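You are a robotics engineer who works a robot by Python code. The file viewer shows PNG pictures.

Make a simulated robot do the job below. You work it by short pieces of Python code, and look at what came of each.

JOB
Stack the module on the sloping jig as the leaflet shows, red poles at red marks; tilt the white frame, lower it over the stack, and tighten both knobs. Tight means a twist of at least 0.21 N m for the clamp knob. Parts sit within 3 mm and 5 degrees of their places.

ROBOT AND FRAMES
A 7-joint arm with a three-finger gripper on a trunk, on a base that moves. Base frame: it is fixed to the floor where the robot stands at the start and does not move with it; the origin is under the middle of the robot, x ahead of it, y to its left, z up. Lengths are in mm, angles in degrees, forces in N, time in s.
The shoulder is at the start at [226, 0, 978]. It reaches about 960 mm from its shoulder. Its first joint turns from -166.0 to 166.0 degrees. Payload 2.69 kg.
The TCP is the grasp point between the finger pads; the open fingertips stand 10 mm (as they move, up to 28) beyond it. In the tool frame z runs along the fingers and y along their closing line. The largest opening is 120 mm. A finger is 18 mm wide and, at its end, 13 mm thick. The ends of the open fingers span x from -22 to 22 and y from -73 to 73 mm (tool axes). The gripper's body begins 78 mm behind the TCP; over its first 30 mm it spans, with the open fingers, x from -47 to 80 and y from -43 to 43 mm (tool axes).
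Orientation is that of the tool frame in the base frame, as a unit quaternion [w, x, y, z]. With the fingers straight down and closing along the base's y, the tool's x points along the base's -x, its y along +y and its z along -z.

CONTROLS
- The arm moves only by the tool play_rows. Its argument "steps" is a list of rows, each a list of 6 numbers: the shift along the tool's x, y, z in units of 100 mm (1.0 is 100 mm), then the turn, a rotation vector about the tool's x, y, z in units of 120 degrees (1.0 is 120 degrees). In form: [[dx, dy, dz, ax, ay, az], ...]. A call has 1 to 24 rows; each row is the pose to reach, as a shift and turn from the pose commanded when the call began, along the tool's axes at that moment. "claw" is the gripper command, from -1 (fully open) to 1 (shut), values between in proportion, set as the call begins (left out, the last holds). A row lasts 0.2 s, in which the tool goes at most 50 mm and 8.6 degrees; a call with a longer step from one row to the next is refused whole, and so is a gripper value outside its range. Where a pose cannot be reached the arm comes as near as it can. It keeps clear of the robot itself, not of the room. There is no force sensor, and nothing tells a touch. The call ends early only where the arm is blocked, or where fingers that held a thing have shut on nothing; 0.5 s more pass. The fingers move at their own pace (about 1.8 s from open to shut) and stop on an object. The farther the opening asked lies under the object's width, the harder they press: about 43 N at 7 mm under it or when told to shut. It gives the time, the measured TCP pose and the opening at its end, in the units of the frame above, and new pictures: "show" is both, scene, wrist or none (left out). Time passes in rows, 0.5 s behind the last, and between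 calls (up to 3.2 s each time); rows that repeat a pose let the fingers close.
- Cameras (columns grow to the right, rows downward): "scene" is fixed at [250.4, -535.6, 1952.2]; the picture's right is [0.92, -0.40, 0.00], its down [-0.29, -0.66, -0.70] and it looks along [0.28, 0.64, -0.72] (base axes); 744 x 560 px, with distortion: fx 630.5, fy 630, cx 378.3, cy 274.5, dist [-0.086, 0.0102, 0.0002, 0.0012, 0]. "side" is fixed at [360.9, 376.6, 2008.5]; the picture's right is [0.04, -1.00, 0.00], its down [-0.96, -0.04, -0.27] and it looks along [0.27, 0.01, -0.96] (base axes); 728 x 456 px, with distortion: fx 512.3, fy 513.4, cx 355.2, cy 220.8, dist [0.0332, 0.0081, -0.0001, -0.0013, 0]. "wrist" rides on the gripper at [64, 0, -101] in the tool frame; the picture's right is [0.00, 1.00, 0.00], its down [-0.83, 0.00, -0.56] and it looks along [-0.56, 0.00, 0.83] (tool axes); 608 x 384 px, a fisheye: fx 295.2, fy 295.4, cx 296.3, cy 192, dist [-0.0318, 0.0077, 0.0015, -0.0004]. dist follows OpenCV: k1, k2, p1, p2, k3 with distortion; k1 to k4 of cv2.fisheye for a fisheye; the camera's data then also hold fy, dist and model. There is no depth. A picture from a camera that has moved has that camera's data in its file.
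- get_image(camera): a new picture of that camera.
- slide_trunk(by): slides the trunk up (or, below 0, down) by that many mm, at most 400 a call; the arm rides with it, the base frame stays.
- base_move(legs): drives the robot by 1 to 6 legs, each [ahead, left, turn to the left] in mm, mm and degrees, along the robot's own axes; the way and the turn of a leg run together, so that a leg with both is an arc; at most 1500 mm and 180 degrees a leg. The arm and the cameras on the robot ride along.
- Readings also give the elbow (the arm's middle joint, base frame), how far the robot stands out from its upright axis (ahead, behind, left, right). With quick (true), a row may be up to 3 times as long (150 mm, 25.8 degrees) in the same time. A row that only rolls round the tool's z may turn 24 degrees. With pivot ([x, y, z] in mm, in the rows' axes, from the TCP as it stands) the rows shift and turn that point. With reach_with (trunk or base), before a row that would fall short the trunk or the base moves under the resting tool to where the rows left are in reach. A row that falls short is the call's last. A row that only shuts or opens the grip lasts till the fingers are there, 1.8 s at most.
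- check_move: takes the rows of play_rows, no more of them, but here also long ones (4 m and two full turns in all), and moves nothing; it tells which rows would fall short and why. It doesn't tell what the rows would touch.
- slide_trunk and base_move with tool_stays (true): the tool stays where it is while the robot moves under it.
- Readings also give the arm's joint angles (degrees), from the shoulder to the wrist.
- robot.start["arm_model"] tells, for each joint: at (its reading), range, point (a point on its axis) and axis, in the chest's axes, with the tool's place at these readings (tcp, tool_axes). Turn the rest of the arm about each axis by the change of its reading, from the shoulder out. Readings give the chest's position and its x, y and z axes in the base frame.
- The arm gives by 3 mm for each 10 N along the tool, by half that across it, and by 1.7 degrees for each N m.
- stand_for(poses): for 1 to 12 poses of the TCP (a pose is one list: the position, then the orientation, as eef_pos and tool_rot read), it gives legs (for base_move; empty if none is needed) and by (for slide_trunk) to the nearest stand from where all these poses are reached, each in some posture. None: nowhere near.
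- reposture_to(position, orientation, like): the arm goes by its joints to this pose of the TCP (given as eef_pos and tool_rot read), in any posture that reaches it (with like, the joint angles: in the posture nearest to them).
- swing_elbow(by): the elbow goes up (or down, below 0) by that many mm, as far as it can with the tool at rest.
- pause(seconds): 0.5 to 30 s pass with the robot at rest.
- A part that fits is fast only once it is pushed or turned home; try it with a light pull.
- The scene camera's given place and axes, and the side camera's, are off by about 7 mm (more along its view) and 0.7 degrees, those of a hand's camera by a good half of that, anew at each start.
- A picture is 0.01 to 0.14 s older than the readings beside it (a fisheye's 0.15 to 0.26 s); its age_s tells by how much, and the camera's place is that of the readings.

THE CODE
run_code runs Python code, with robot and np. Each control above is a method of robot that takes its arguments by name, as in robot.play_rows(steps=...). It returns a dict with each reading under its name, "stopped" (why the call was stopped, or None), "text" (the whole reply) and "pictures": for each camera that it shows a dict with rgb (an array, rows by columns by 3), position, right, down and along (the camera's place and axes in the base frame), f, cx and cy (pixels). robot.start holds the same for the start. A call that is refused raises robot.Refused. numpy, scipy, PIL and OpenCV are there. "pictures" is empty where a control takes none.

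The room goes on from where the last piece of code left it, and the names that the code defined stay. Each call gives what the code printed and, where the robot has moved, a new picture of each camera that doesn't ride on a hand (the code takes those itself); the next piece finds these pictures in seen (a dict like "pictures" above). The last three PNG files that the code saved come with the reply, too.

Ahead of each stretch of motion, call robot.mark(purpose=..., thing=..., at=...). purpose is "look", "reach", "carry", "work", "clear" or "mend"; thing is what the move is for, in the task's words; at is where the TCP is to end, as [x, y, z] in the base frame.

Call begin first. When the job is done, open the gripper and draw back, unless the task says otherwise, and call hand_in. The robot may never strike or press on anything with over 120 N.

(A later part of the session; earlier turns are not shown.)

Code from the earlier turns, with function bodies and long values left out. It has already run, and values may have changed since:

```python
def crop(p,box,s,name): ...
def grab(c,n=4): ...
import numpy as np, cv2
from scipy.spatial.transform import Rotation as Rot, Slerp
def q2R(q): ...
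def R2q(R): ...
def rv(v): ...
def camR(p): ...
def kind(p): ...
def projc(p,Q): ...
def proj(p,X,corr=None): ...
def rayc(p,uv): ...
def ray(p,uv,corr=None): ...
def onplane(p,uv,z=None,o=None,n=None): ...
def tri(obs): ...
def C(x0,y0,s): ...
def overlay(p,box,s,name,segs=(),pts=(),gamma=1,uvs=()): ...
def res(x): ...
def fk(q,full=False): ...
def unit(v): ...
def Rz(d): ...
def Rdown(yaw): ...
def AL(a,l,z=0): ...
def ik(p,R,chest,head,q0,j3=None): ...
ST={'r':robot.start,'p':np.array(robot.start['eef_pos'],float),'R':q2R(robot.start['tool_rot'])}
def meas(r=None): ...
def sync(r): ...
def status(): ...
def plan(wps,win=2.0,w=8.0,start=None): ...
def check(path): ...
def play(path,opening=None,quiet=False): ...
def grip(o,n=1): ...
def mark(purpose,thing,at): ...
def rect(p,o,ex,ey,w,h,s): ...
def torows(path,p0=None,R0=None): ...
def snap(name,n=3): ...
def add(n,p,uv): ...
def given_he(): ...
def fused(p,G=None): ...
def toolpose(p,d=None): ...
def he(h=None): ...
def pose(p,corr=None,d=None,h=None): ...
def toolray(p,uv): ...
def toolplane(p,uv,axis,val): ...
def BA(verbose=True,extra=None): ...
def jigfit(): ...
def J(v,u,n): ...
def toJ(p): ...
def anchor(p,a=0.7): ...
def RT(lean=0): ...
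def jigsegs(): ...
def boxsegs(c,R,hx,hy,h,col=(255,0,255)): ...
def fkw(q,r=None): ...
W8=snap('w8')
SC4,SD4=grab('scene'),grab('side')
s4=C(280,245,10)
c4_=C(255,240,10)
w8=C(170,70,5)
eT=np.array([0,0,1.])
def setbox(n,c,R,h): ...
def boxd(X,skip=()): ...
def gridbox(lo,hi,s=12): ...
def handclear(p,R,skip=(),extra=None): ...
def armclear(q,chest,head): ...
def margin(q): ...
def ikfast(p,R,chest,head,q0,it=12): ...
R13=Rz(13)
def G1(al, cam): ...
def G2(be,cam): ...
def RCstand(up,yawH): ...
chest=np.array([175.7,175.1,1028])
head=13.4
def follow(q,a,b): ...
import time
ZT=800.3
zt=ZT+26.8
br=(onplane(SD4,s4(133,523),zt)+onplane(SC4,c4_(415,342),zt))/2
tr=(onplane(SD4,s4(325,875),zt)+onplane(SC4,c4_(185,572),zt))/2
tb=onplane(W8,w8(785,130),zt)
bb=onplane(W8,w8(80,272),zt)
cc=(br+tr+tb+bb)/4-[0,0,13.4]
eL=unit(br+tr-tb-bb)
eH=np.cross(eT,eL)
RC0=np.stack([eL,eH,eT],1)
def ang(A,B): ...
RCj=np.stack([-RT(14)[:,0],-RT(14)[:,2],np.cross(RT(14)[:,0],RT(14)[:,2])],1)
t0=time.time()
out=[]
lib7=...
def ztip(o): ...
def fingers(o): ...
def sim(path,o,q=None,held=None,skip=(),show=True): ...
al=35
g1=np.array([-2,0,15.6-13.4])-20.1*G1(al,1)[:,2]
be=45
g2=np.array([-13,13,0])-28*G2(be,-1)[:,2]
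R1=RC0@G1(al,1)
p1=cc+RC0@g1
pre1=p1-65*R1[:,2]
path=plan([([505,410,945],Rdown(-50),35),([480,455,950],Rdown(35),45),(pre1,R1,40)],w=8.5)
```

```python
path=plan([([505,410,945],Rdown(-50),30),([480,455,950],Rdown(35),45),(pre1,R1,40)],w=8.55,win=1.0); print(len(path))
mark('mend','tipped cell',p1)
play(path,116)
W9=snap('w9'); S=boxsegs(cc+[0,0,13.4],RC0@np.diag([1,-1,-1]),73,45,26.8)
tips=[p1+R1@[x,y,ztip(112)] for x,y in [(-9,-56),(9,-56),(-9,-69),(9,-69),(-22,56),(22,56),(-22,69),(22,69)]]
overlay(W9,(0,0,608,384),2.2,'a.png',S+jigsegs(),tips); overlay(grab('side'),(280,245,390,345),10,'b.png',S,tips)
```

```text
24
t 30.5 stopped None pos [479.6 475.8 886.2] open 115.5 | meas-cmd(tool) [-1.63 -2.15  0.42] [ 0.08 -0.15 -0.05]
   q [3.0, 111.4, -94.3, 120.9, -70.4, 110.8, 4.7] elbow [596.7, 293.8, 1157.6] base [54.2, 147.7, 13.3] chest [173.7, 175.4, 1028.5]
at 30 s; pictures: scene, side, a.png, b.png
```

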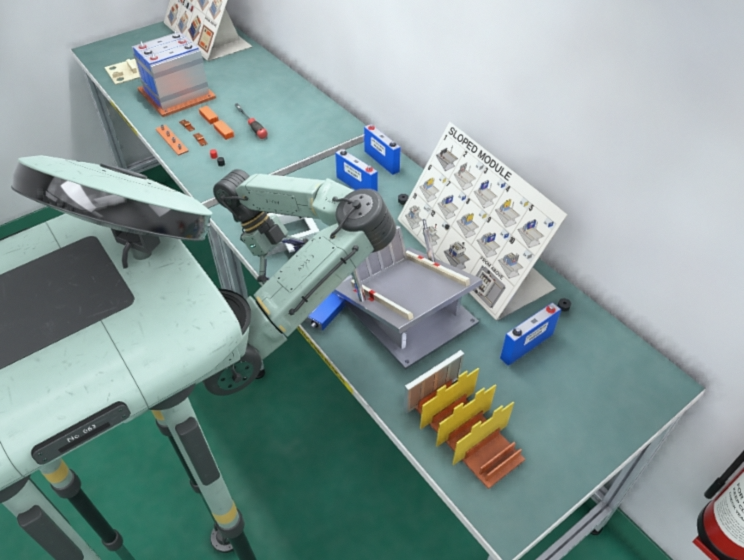

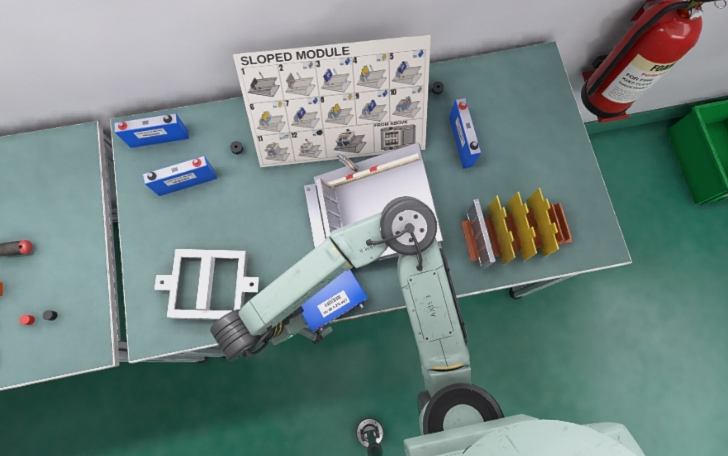

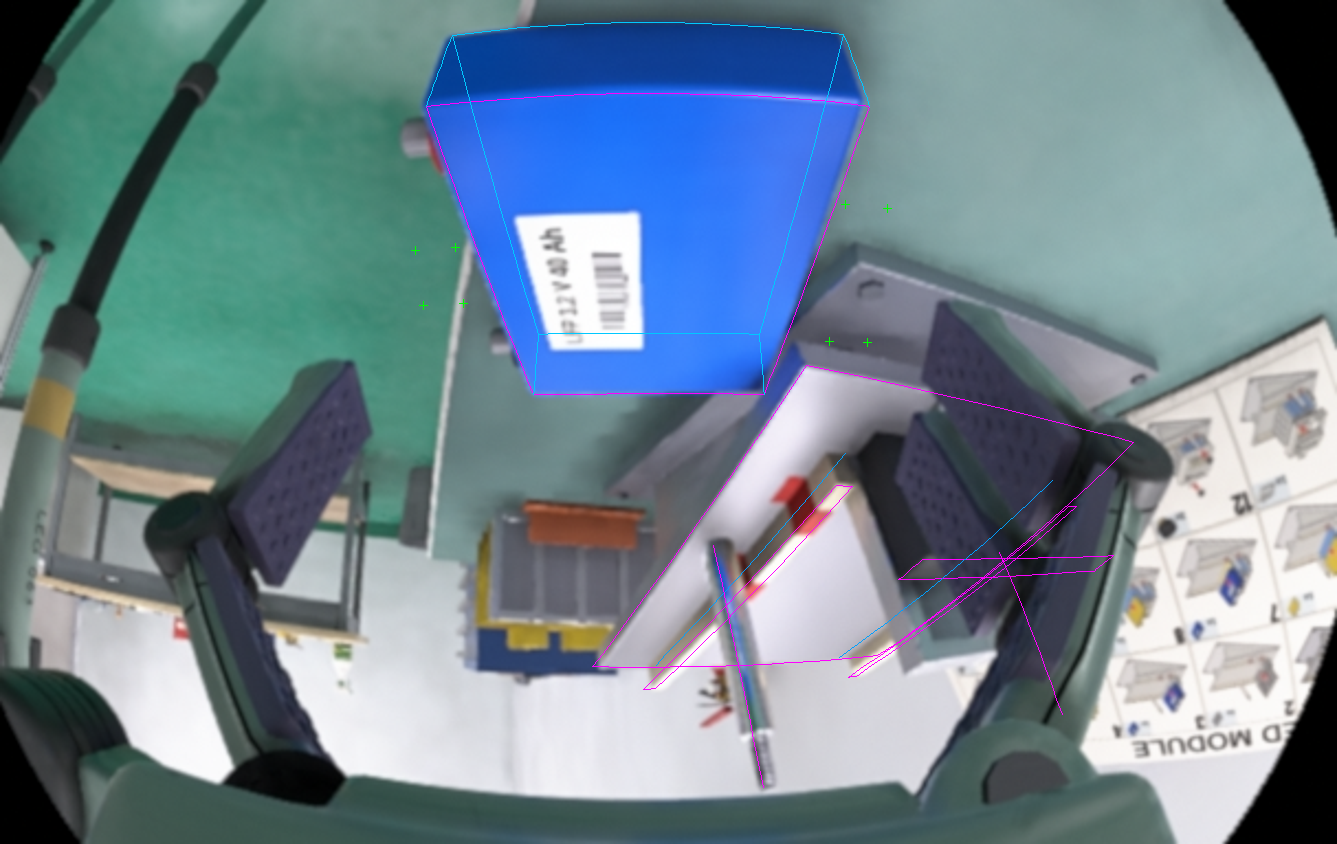

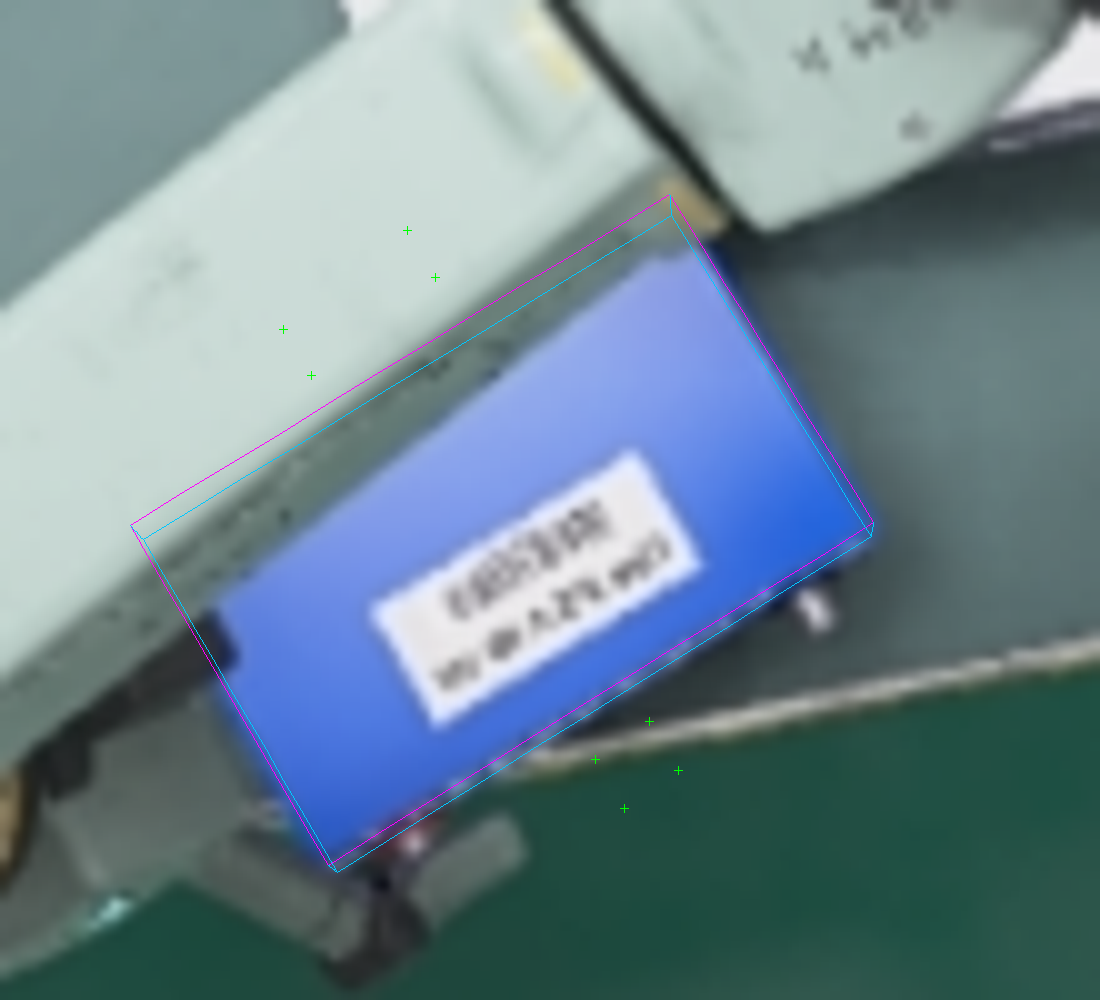

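```python
anchor(W9,0.6)
play(plan([(p1,R1,20)]),110)
W10=snap('w10'); overlay(W10,(0,0,608,384),2.2,'a.png',S)
```

```text
anchor [-0.71 -1.2   0.63] [-0.2  -0.02  0.02]
t 31.9 stopped None pos [502.3 447.8 830.6] open 109.8 | meas-cmd(tool) [0.86 1.15 1.55] [ 0.08 -0.26  0.12]
   q [7.4, 107.8, -100.6, 125.3, -78.1, 106.5, 4.6] elbow [613.5, 269.9, 1131.3] base [54.2, 147.7, 13.3] chest [173.8, 175.5, 1028.4]
at 32 s; pictures: scene, side, a.png
```

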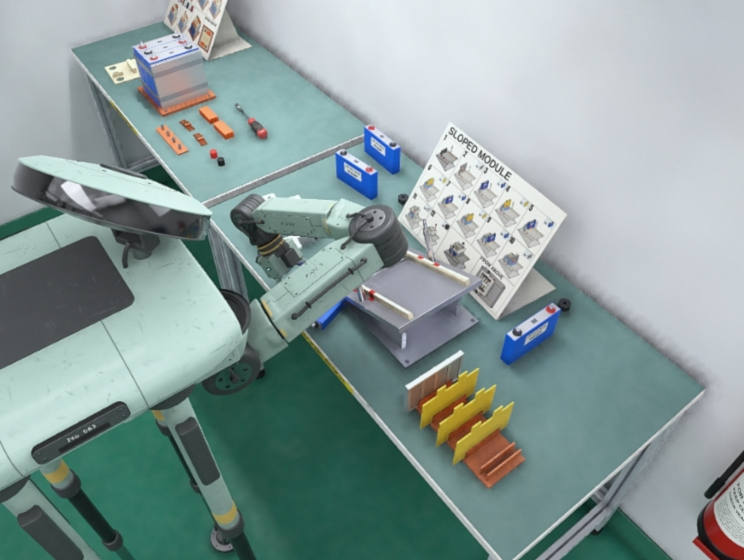

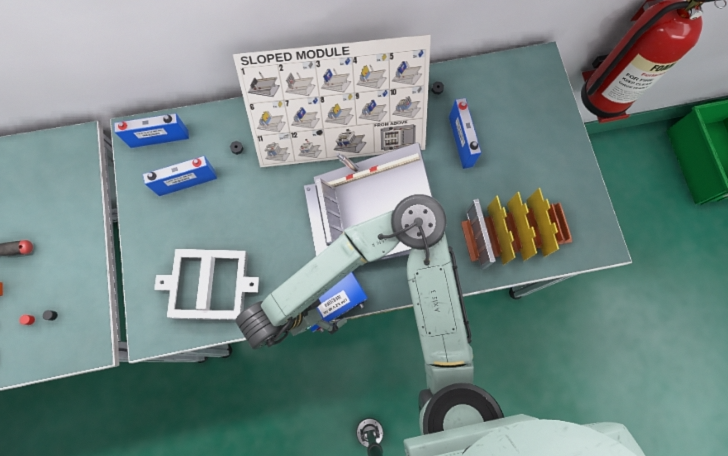

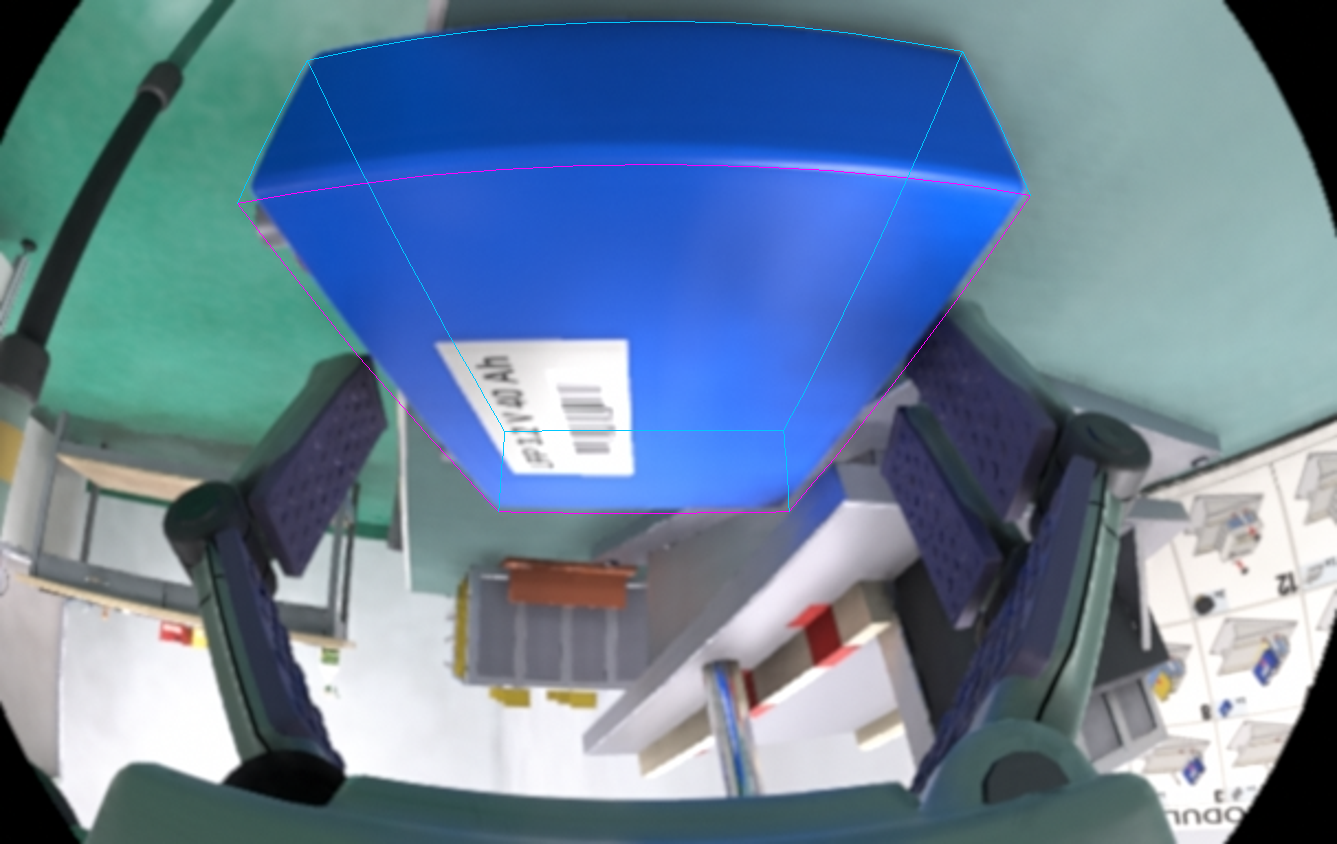

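```python
grip(81)
W11=snap('w11'); overlay(W11,(0,0,608,384),2.2,'a.png',S)
spot=(900,-280);yh=136
cs=AL(*spot,ZT+73.2);RS=RCstand(1,yh);R2=RS@G1(al,1);p2=cs+RS@g1
CELL=gridbox([-73,-45,-13.4],[73,45,13.4],10)
held=(CELL-g1)@G1(al,1)
Rm=Slerp([0,1],Rot.from_matrix([R1,R2]))
path=plan([(p1+AL(-16,0,4),R1,10),(p1+AL(-20,0,70),R1,30),(AL(600,290,1030),Rm(0.28).as_matrix(),45),(AL(700,30,1050),Rm(0.6).as_matrix(),48),(p2+AL(-60,50,150),Rm(0.93).as_matrix(),48),(p2+[0,0,75],R2,40),(p2+[0,0,15],R2,25)])
sim(path,90,held=held); r=check(path)
```

```text
t 32.8 stopped None pos [503.3 448.3 828.9] open 91.2 | meas-cmd(tool) [1.72 2.26 3.03] [ 0.18 -0.32  0.09]
   q [7.3, 107.7, -100.6, 125.1, -78.0, 106.5, 4.5] elbow [614.4, 270.3, 1130.9] base [54.2, 147.7, 13.3] chest [173.7, 175.4, 1028.5]
0 [499 447 833] [   7  109 -101  126  -77  106    4] 0 hand (4, 'table') arm (83, 'postn') (1, 'table')
1 [492 445 836] [   7  110 -100  126  -76  105    5] 0 hand (6, 'table') arm (88, 'postn') (3, 'table')
2 [486 444 850] [  7 111 -98 127 -74 106   6] 0 hand (21, 'table') arm (100, 'postn') (8, 'deck')
3 [483 443 877] [  8 113 -95 127 -71 108   5] 0 hand (44, 'deck') arm (118, 'postn') (11, 'deck')
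4 [485 441 907] [ 11 115 -89 127 -68 109   5] 0 hand (63, 'stop') arm (139, 'postn') (24, 'deck')
5 [493 436 939] [ 17 116 -82 128 -66 109   6] 0 hand (54, 'stack') arm (150, 'postn') (26, 'postn')
6 [502 429 971] [ 24 116 -74 128 -65 109   7] 0 hand (46, 'postn') arm (153, 'postn') (14, 'postn')
7 [ 512  422 1003] [ 30 116 -67 128 -64 109   8] 0 hand (38, 'postn') arm (164, 'postn') (6, 'postn')
8 [ 527  405 1025] [ 38 115 -60 128 -64 108   8] 0 hand (42, 'postn') arm (169, 'postn') (0, 'postn')
9 [ 551  371 1034] [ 47 111 -56 130 -66 107   5] 0 hand (43, 'postn') arm (162, 'postn') (19, 'postn')
10 [ 577  332 1037] [ 57 107 -52 131 -68 105   0] 0 hand (55, 'postn') arm (162, 'postn') (39, 'postn')
11 [ 604  292 1041] [ 67 103 -51 131 -70 102  -6] 0 hand (80, 'postn') arm (176, 'postn') (37, 'railn')
12 [ 631  253 1044] [ 74  99 -51 129 -71 100 -12] 0 hand (91, 'railn') arm (181, 'Y3') (21, 'railn')
13 [ 658  213 1048] [ 80  96 -51 125 -72  97 -18] 0 hand (76, 'railn') arm (191, 'Y3') (24, 'deck')
14 [ 685  174 1048] [ 85  93 -52 121 -73  94 -23] 0 hand (73, 'railn') arm (200, 'Y3') (46, 'railn')
15 [ 714  136 1046] [ 88  90 -54 115 -74  92 -28] 0 hand (86, 'railn') arm (205, 'Y3') (58, 'E1')
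16 [ 744   98 1044] [ 89  88 -56 109 -74  89 -32] 0 hand (113, 'E1') arm (199, 'Y3') (47, 'Y1')
17 [ 773   60 1041] [ 89  87 -57 101 -74  87 -36] 0 hand (97, 'Y1') arm (187, 'Y3') (33, 'Y1')
18 [ 802   23 1038] [ 88  86 -57  93 -73  85 -40] 0 hand (95, 'Y1') arm (177, 'Y3') (39, 'Y2')
19 [ 831  -15 1035] [ 87  85 -58  83 -71  84 -44] 0 hand (100, 'Y2') arm (168, 'Y3') (55, 'Y2')
20 [ 860  -45 1025] [ 84  84 -58  74 -70  83 -47] 0 hand (106, 'Y3') arm (155, 'Y3') (66, 'Y3')
21 [ 886  -63 1002] [ 81  83 -59  67 -70  81 -51] 0 hand (106, 'Y3') arm (136, 'Y3') (88, 'Y3')
22 [910 -75 975] [ 78  82 -59  60 -70  79 -55] 0 hand (102, 'Y3') arm (114, 'Y3') (90, 'table')
23 [924 -83 948] [ 76  81 -60  55 -69  78 -58] 0 hand (101, 'Y3') arm (96, 'Y3') (65, 'table')
24 [927 -84 923] [ 76  79 -61  55 -70  77 -59] 0 hand (93, 'table') arm (84, 'Y3') (40, 'table')
25 [927 -84 905] [ 76  77 -62  55 -70  76 -60] 0 hand (75, 'table') arm (76, 'Y3') (22, 'table')
26 [927 -84 898] [ 77  77 -62  55 -70  75 -61] 0 hand (68, 'table') arm (73, 'Y3') (15, 'table')
27 rows: every row is in reach
at 33 s; pictures: scene, side, a.png
```

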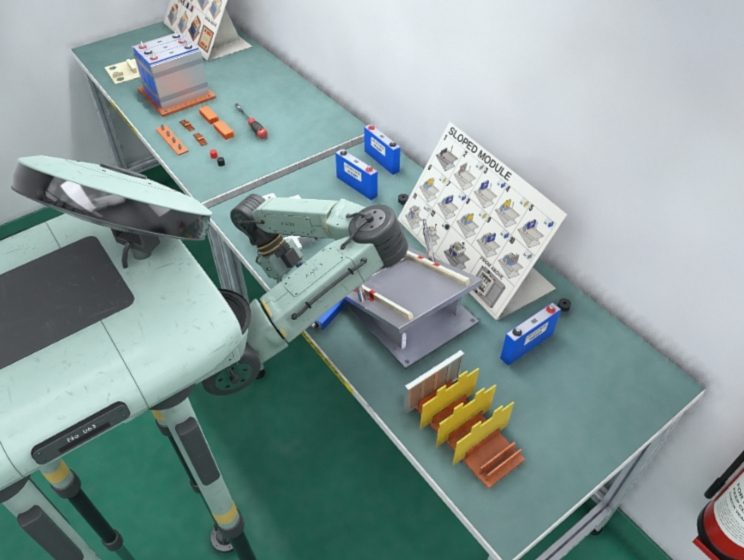

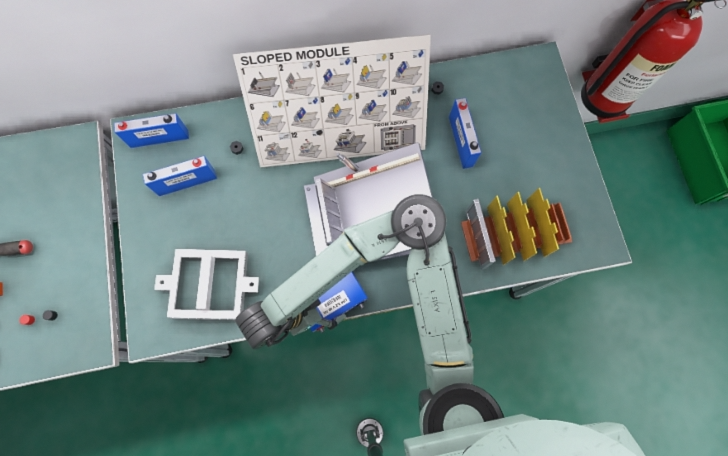

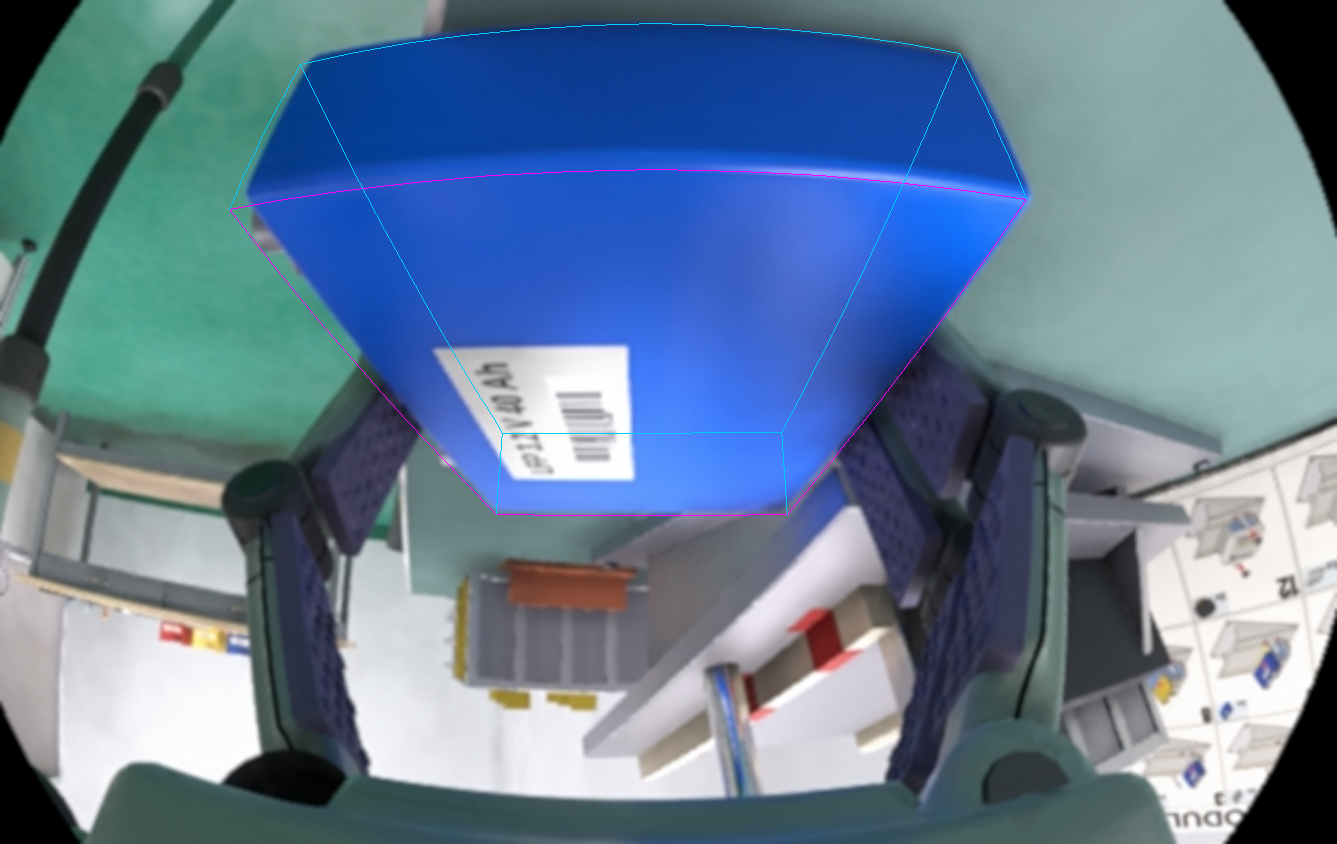

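```python
pa=plan([(p1+AL(-17,0,4),R1,9),(p1+AL(-20,4,70),R1,25)])
pb=plan([(AL(575,335,1000),Rm(0.12).as_matrix(),40),(AL(590,300,1085),Rm(0.28).as_matrix(),45),(AL(690,50,1085),Rm(0.6).as_matrix(),48),(p2+AL(-60,50,160),Rm(0.93).as_matrix(),48),(p2+[0,0,80],R2,42),(p2+[0,0,22],R2,28)],start=pa[-1])
sim(pa+pb,90,held=held); r=check(pa+pb); print(len(pb))
mark('mend','tipped cell',p2)
play(pa)
W12=snap('w12'); t,R=toolpose(W12)
def cellsegs(t,R,G,g): 
    Rc=R@G.T;c=t-Rc@g; return boxsegs(c+Rc[:,2]*13.4,Rc@np.diag([1,-1,-1]),73.5,45.5,26.8)
overlay(W12,(0,0,608,384),2.2,'a.png',cellsegs(t,R,G1(al,1),g1))
```

```text
0 [499 447 833] [   7  109 -101  126  -78  106    4] 0 hand (3, 'table') arm (83, 'postn') (0, 'table')
1 [494 446 834] [   7  110 -101  126  -77  105    5] 0 hand (5, 'table') arm (87, 'postn') (2, 'table')
2 [487 444 841] [   7  110 -100  127  -75  105    6] 0 hand (11, 'table') arm (93, 'postn') (7, 'deck')
3 [484 445 857] [  7 112 -97 127 -73 106   6] 0 hand (28, 'table') arm (105, 'postn') (10, 'deck')
4 [482 446 880] [  8 113 -94 127 -70 108   5] 0 hand (48, 'deck') arm (121, 'postn') (12, 'deck')
5 [481 446 897] [  8 114 -92 126 -68 109   4] 0 hand (62, 'deck') arm (131, 'postn') (19, 'deck')
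6 [481 447 902] [  9 115 -91 126 -68 110   4] 0 hand (67, 'deck') arm (135, 'postn') (24, 'deck')
7 [481 448 913] [ 10 115 -89 126 -67 110   4] 0 hand (68, 'stop') arm (141, 'postn') (32, 'deck')
8 [482 450 941] [ 12 117 -84 125 -65 111   5] 0 hand (64, 'stack') arm (161, 'postn') (41, 'postn')
9 [485 453 981] [ 16 118 -77 123 -62 112   6] 0 hand (76, 'stack') arm (184, 'postn') (31, 'postn')
10 [ 491  448 1019] [ 21 119 -70 122 -61 113   7] 0 hand (77, 'postn') arm (200, 'postn') (25, 'postn')
11 [ 500  435 1056] [ 27 119 -62 121 -59 114   8] 0 hand (89, 'postn') arm (216, 'postn') (33, 'postn')
12 [ 516  412 1079] [ 35 118 -55 122 -60 113   8] 0 hand (96, 'postn') arm (221, 'postn') (46, 'postn')
13 [ 541  377 1085] [ 45 114 -50 124 -61 111   5] 0 hand (94, 'postn') arm (213, 'postn') (60, 'postn')
14 [ 568  338 1085] [ 55 110 -47 126 -63 109   1] 0 hand (97, 'postn') arm (201, 'Y1') (74, 'postn')
15 [ 595  299 1085] [ 64 106 -46 126 -66 106  -4] 0 hand (101, 'postn') arm (191, 'Y2') (82, 'railn')
16 [ 622  260 1085] [ 72 102 -45 125 -67 103 -10] 0 hand (119, 'postn') arm (190, 'Y3') (63, 'railn')
17 [ 649  221 1084] [ 78  98 -46 123 -69 100 -15] 0 hand (113, 'railn') arm (194, 'Y3') (53, 'railn')
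18 [ 678  183 1081] [ 83  95 -48 119 -71  97 -20] 0 hand (103, 'railn') arm (200, 'Y3') (57, 'railn')
19 [ 706  146 1075] [ 86  92 -50 114 -72  94 -25] 0 hand (106, 'railn') arm (204, 'Y3') (80, 'deck')
20 [ 735  108 1069] [ 88  90 -52 109 -73  91 -29] 0 hand (123, 'railn') arm (205, 'Y3') (75, 'Y1')
21 [ 764   71 1063] [ 88  88 -54 102 -73  89 -33] 0 hand (122, 'Y1') arm (199, 'Y3') (57, 'Y1')
22 [ 793   34 1057] [ 88  87 -55  94 -72  87 -37] 0 hand (112, 'Y1') arm (187, 'Y3') (56, 'Y1')
23 [ 822   -3 1051] [ 87  86 -56  85 -71  86 -42] 0 hand (113, 'Y2') arm (176, 'Y3') (58, 'Y2')
24 [ 851  -37 1040] [ 84  85 -57  76 -71  84 -46] 0 hand (115, 'Y2') arm (164, 'Y3') (67, 'Y3')
25 [ 878  -58 1019] [ 82  84 -58  68 -70  83 -49] 0 hand (112, 'Y3') arm (145, 'Y3') (82, 'Y3')
26 [903 -72 990] [ 79  83 -58  62 -70  81 -53] 0 hand (107, 'Y3') arm (122, 'Y3') (105, 'table')
27 [921 -81 961] [ 76  81 -59  56 -70  79 -57] 0 hand (104, 'Y3') arm (102, 'Y3') (77, 'table')
28 [927 -84 933] [ 76  79 -60  55 -70  77 -59] 0 hand (97, 'Y3') arm (87, 'Y3') (50, 'table')
29 [927 -84 912] [ 76  78 -61  55 -70  76 -60] 0 hand (82, 'table') arm (79, 'Y3') (29, 'table')
30 [927 -84 905] [ 76  77 -62  55 -70  76 -60] 0 hand (75, 'table') arm (75, 'Y3') (22, 'table')
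31 rows: every row is in reach
24
t 34.8 stopped None pos [482.2 446.8 901.7] open 91.2 | meas-cmd(tool) [-0.17  1.17  0.93] [ 0.31 -0.11  0.15]
   q [8.3, 113.4, -91.0, 125.7, -68.1, 110.9, 4.9] elbow [596.4, 264.1, 1171.6] base [54.2, 147.7, 13.3] chest [174.1, 175.6, 1028.4]
at 35 s; pictures: scene, side, a.png
```

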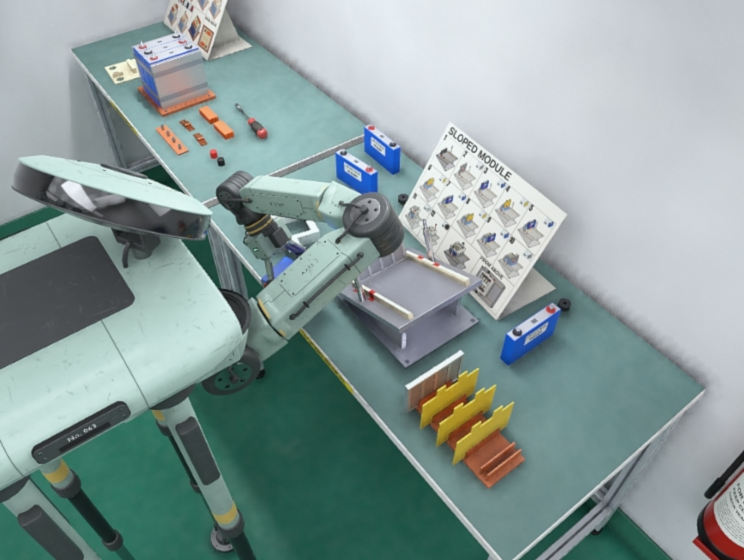

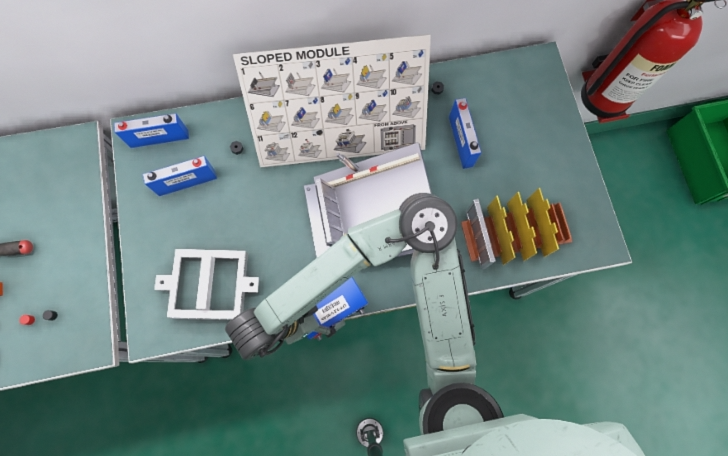

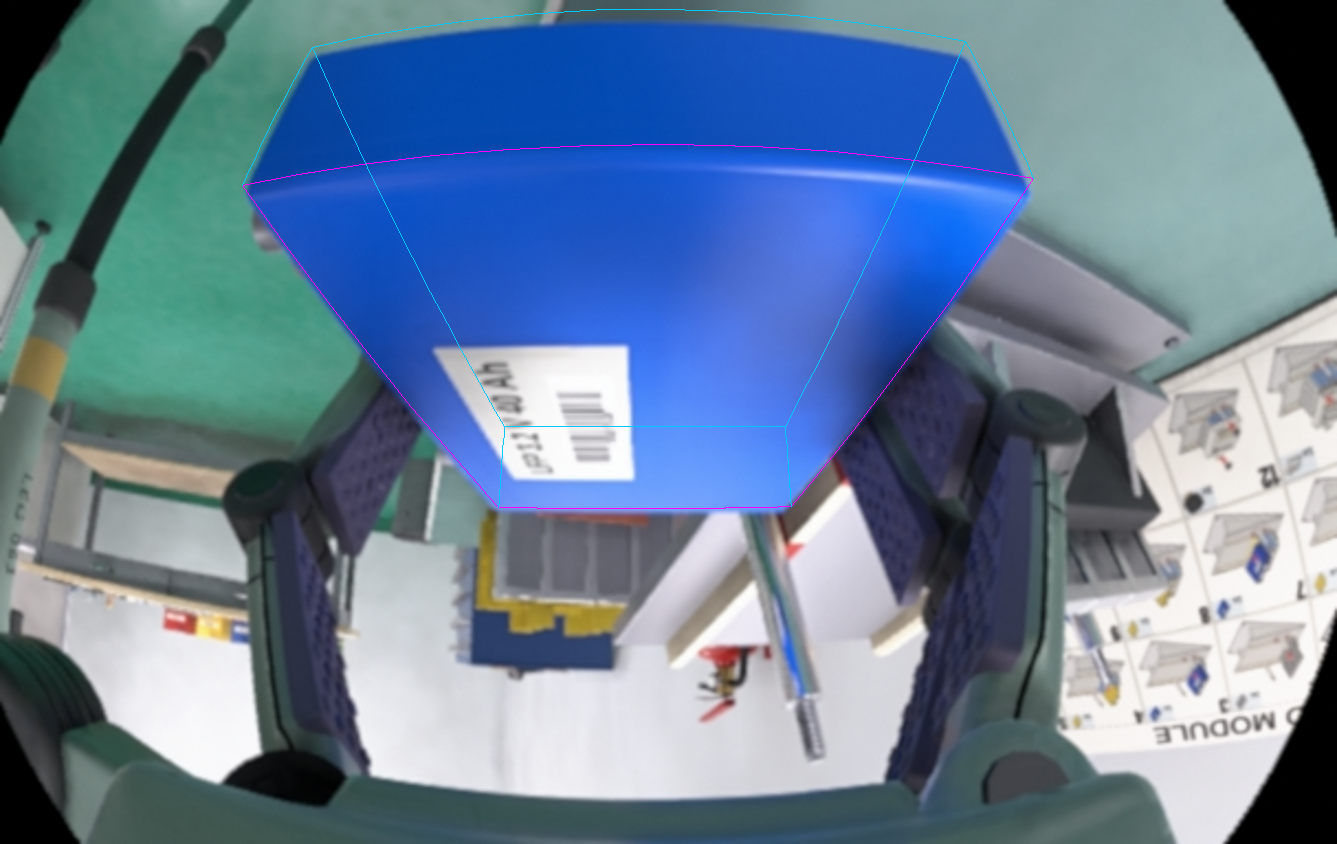

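```python
play(pb)
g1=g1+[1.2,0,-1.2]
W13=snap('w13'); t,R=toolpose(W13); S=cellsegs(t,R,G1(al,1),g1)
print((R@G1(al,1).T)[:,0],t-R@G1(al,1).T@g1)
overlay(W13,(0,0,608,384),2.2,'a.png',S);overlay(grab('scene'),(490,290,680,460),6,'b.png',S);overlay(grab('side'),(480,70,660,200),6,'c.png',S)
```

```text
t 40.6 stopped None pos [924.9 -84.7 905.2] open 91.2 | meas-cmd(tool) [-1.05 -0.85 -1.8 ] [-0.46 -0.46  0.07]
   q [75.7, 74.1, -55.2, 57.4, -77.2, 78.8, -58.1] elbow [461.4, -97.6, 950.7] base [54.2, 147.7, 13.3] chest [176.0, 175.4, 1028.6]
[0.   0.01 1.  ] [936.66 -71.45 894.06]
at 41 s; pictures: scene, side, a.png, b.png, c.png
```

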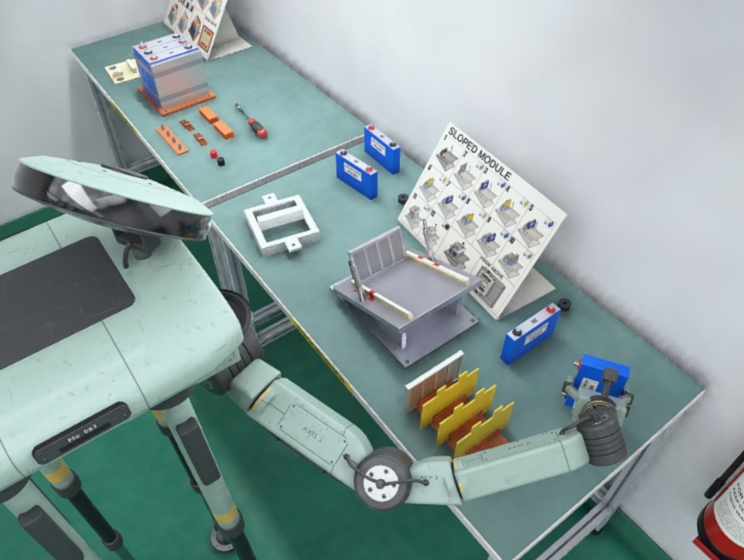

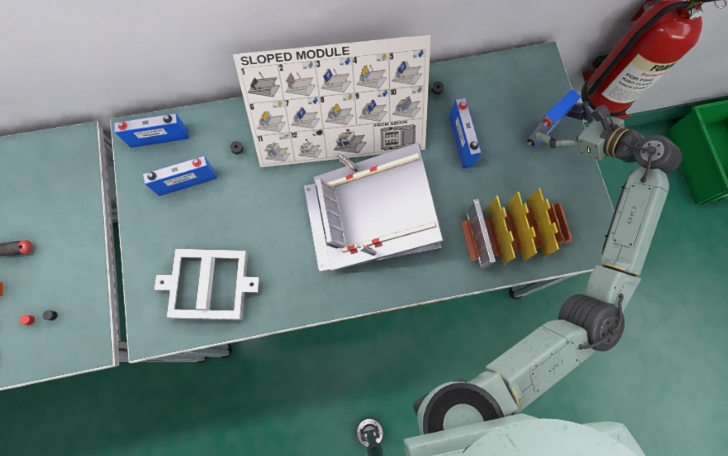

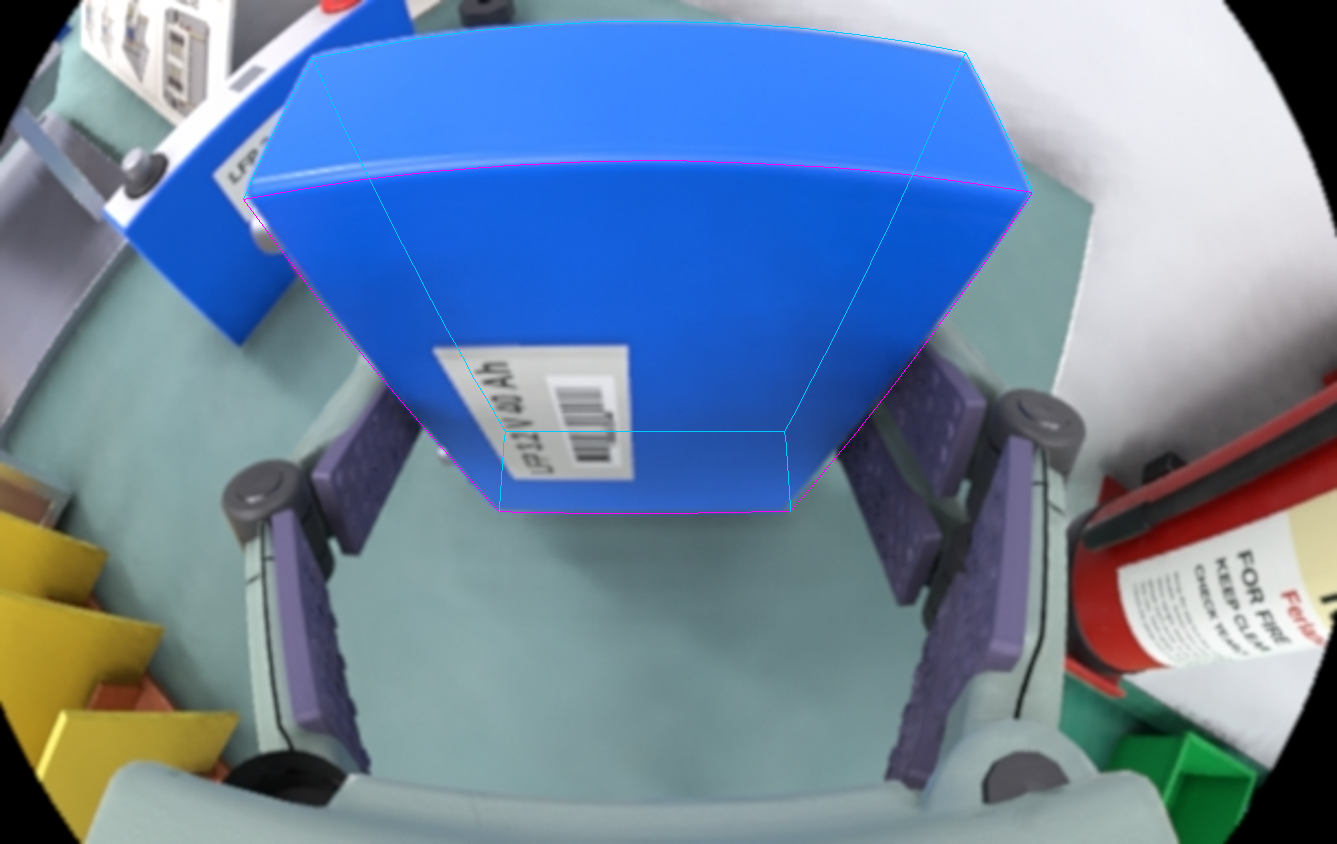

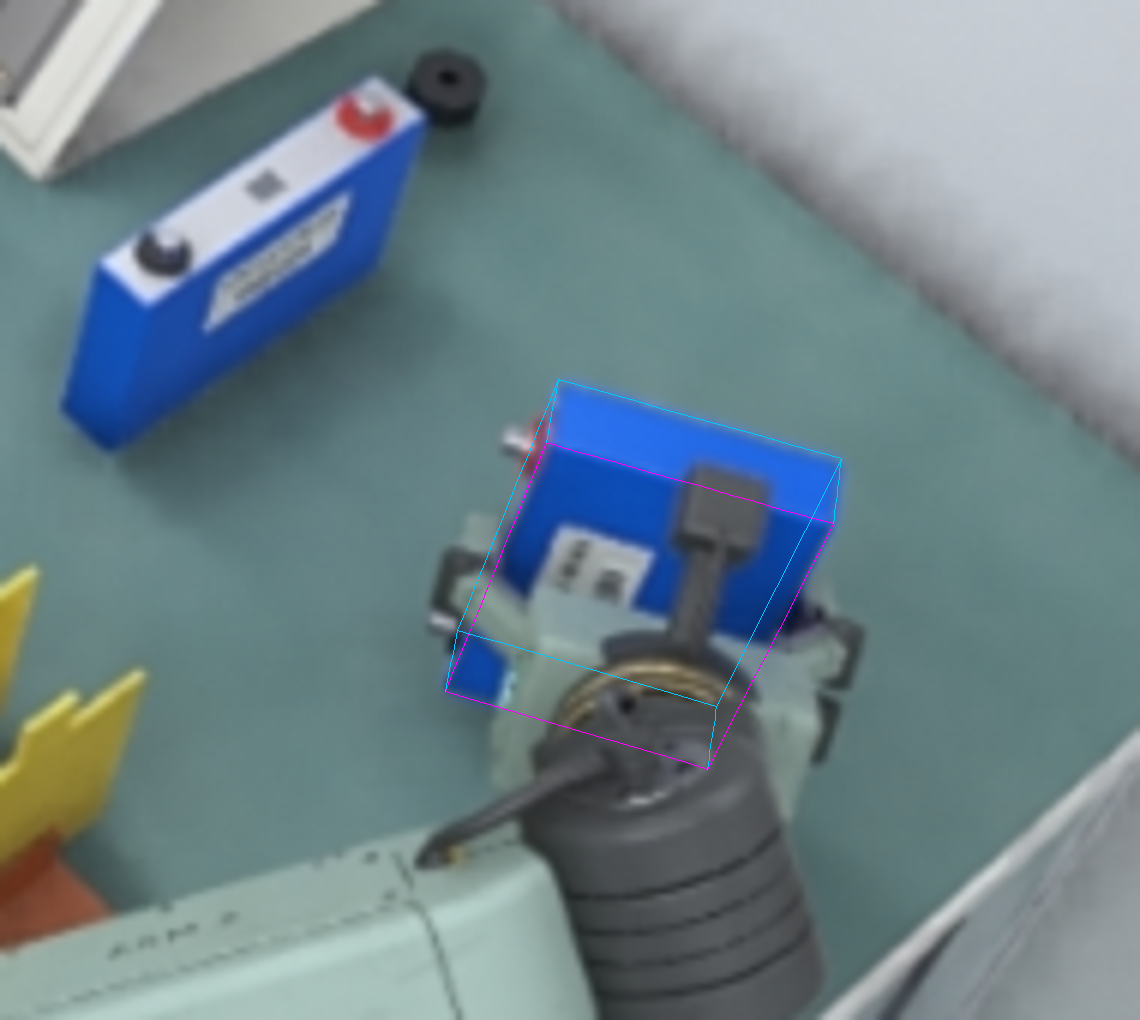

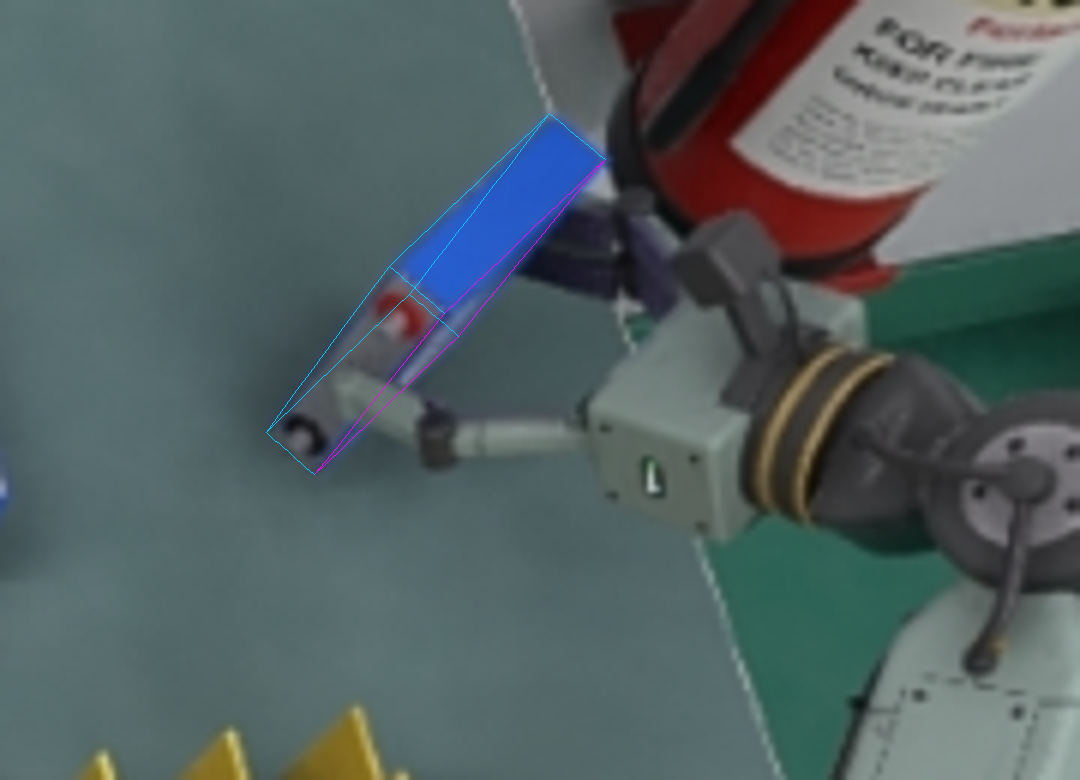

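```python
anchor(W13,0.7)
cs=np.array([938.5,-71,871.8]);p2=cs+RS@g1
play(plan([(p2+[0,0,6],R2,10),(p2,R2,4)]))
W14=snap('w14'); t,R=toolpose(W14); cs=t-R@G1(al,1).T@g1; print((R@G1(al,1).T),cs)
cs[2]=873.3
setbox('A',cs,RS,[73.5,45.5,13.4]);setbox('Aterm',cs+RS@[55,52,0],RS,[6,7,6])
be=48;g2=np.array([-14,13,0])-28*G2(be,-1)[:,2];R3=RS@G2(be,-1);p3=cs+RS@g2
def orbit(s):
    # hand direction swings round the cell from the label side to the pole side, rolling half a turn
    az=yh+90-90*s; el=35+(be-35)*s+28*np.sin(np.pi*s)
    b=Rz(az)@np.array([np.cos(np.radians(el)),0,np.sin(np.radians(el))]);x=Rz(az)@np.array([-np.sin(np.radians(el)),0,np.cos(np.radians(el))])
    return b,np.stack([x,np.cross(-b,x),-b],1)@Rz(-180*s)
print(ang(orbit(0)[1],R2),ang(orbit(1)[1],R3),ang(R2,R3))
Rm=Slerp([0,1],Rot.from_matrix([R2,R3]))
pre3=p3-75*R3[:,2]
path=plan([(p2-55*R2[:,2],R2,25),(cs+RS@[75,50,75],Rm(0.35).as_matrix(),35),(cs+RS@[85,85,30],Rm(0.8).as_matrix(),35),(pre3,R3,30)])
sim(path+plan([(p3,R3,20)],start=path[-1]),110,skip=('table',)); r=check(path+plan([(p3,R3,20)],start=path[-1]))
```

```text
anchor [-2.49 -0.05 -0.11] [-0.47  0.14 -0.42]
t 42.0 stopped None pos [925.6 -87.7 884.6] open 91.2 | meas-cmd(tool) [-0.32  2.32 -4.06] [-0.18  0.22  0.07]
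   q [75.2, 72.5, -55.3, 55.4, -76.9, 78.4, -60.9] elbow [460.0, -95.9, 941.8] base [54.2, 147.7, 13.3] chest [176.1, 175.4, 1028.6]
[[-0.   -0.72 -0.7 ]
 [-0.    0.7  -0.72]
 [ 1.   -0.   -0.  ]] [937.79 -74.3  872.98]
1.3495020817121662e-14 1.116436808158873e-14 124.1204611912066
0 [923 -87 886] [ 76  73 -56  56 -77  78 -60] 0 hand (8, 'A') arm (61, 'Y3') 
1 [913 -98 896] [ 77  73 -56  57 -75  79 -60] 0 hand (8, 'A') arm (74, 'Y3') 
2 [ 899 -109  909] [ 79  75 -56  57 -75  81 -61] 0 hand (15, 'A') arm (89, 'Y3') 
3 [ 889 -112  919] [ 80  77 -58  59 -75  83 -63] 0 hand (20, 'A') arm (102, 'Y3') 
4 [ 881 -109  925] [ 81  79 -60  61 -76  84 -66] 0 hand (17, 'A') arm (111, 'Y3') 
5 [ 872 -105  931] [ 82  81 -62  64 -77  85 -69] 0 hand (14, 'A') arm (121, 'Y3') 
6 [ 864 -101  937] [ 83  84 -64  67 -79  86 -72] 0 hand (14, 'A') arm (132, 'Y3') 
7 [856 -97 944] [ 84  86 -66  71 -80  87 -74] 0 hand (17, 'A') arm (137, 'A') 
8 [851 -91 948] [ 84  88 -68  74 -82  87 -77] 0 hand (17, 'A') arm (137, 'A') 
9 [851 -84 950] [ 84  91 -70  77 -84  87 -79] 0 hand (15, 'A') arm (133, 'A') 
10 [852 -76 951] [ 84  93 -72  80 -87  86 -81] 0 hand (13, 'A') arm (129, 'A') 
11 [853 -68 953] [ 84  95 -74  83 -89  86 -83] 0 hand (13, 'A') arm (127, 'A') 
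12 [853 -60 954] [ 83  97 -76  86 -92  85 -85] 0 hand (12, 'A') arm (127, 'A') 
13 [854 -52 956] [ 83  99 -77  89 -96  85 -87] 0 hand (14, 'A') arm (128, 'A') 
14 [855 -44 957] [ 82 100 -79  92 -99  85 -89] 0 hand (16, 'A') arm (130, 'A') 
15 [858 -36 956] [  81  101  -81   95 -103   85  -90] 0 hand (17, 'A') arm (130, 'A') 
16 [864 -30 950] [  80  102  -83   98 -108   84  -92] 0 hand (21, 'A') arm (121, 'Y2') 
17 [872 -23 943] [  79  103  -86  100 -113   84  -94] 0 hand (31, 'A') arm (110, 'Y2') 
18 [877 -19 938] [  78  103  -88  101 -118   84  -95] 0 hand (40, 'A') arm (103, 'Y2') 
19 [879 -17 936] [  77  102  -88  101 -119   84  -96] 0 hand (39, 'Y1') arm (101, 'Y2') 
20 [881 -20 932] [  77  102  -88  101 -120   84  -96] 0 hand (39, 'Y1') arm (98, 'Y2') 
21 [888 -26 922] [  77  100  -89  100 -121   83  -97] 0 hand (39, 'Y1') arm (91, 'Y2') 
22 [897 -35 908] [  76   99  -90   97 -123   81  -98] 0 hand (39, 'Y1') arm (80, 'Aterm') 
23 [906 -44 894] [  76   98  -91   95 -124   80  -99] 0 hand (38, 'A') arm (62, 'Aterm') 
24 [913 -50 884] [  75   97  -92   93 -125   78  -99] 0 hand (24, 'A') arm (48, 'Aterm') 
25 [915 -52 880] [  75   97  -92   93 -125   78  -99] 0 hand (19, 'A') arm (43, 'Aterm') 
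26 rows: every row is in reach
at 42 s; pictures: scene, side
```

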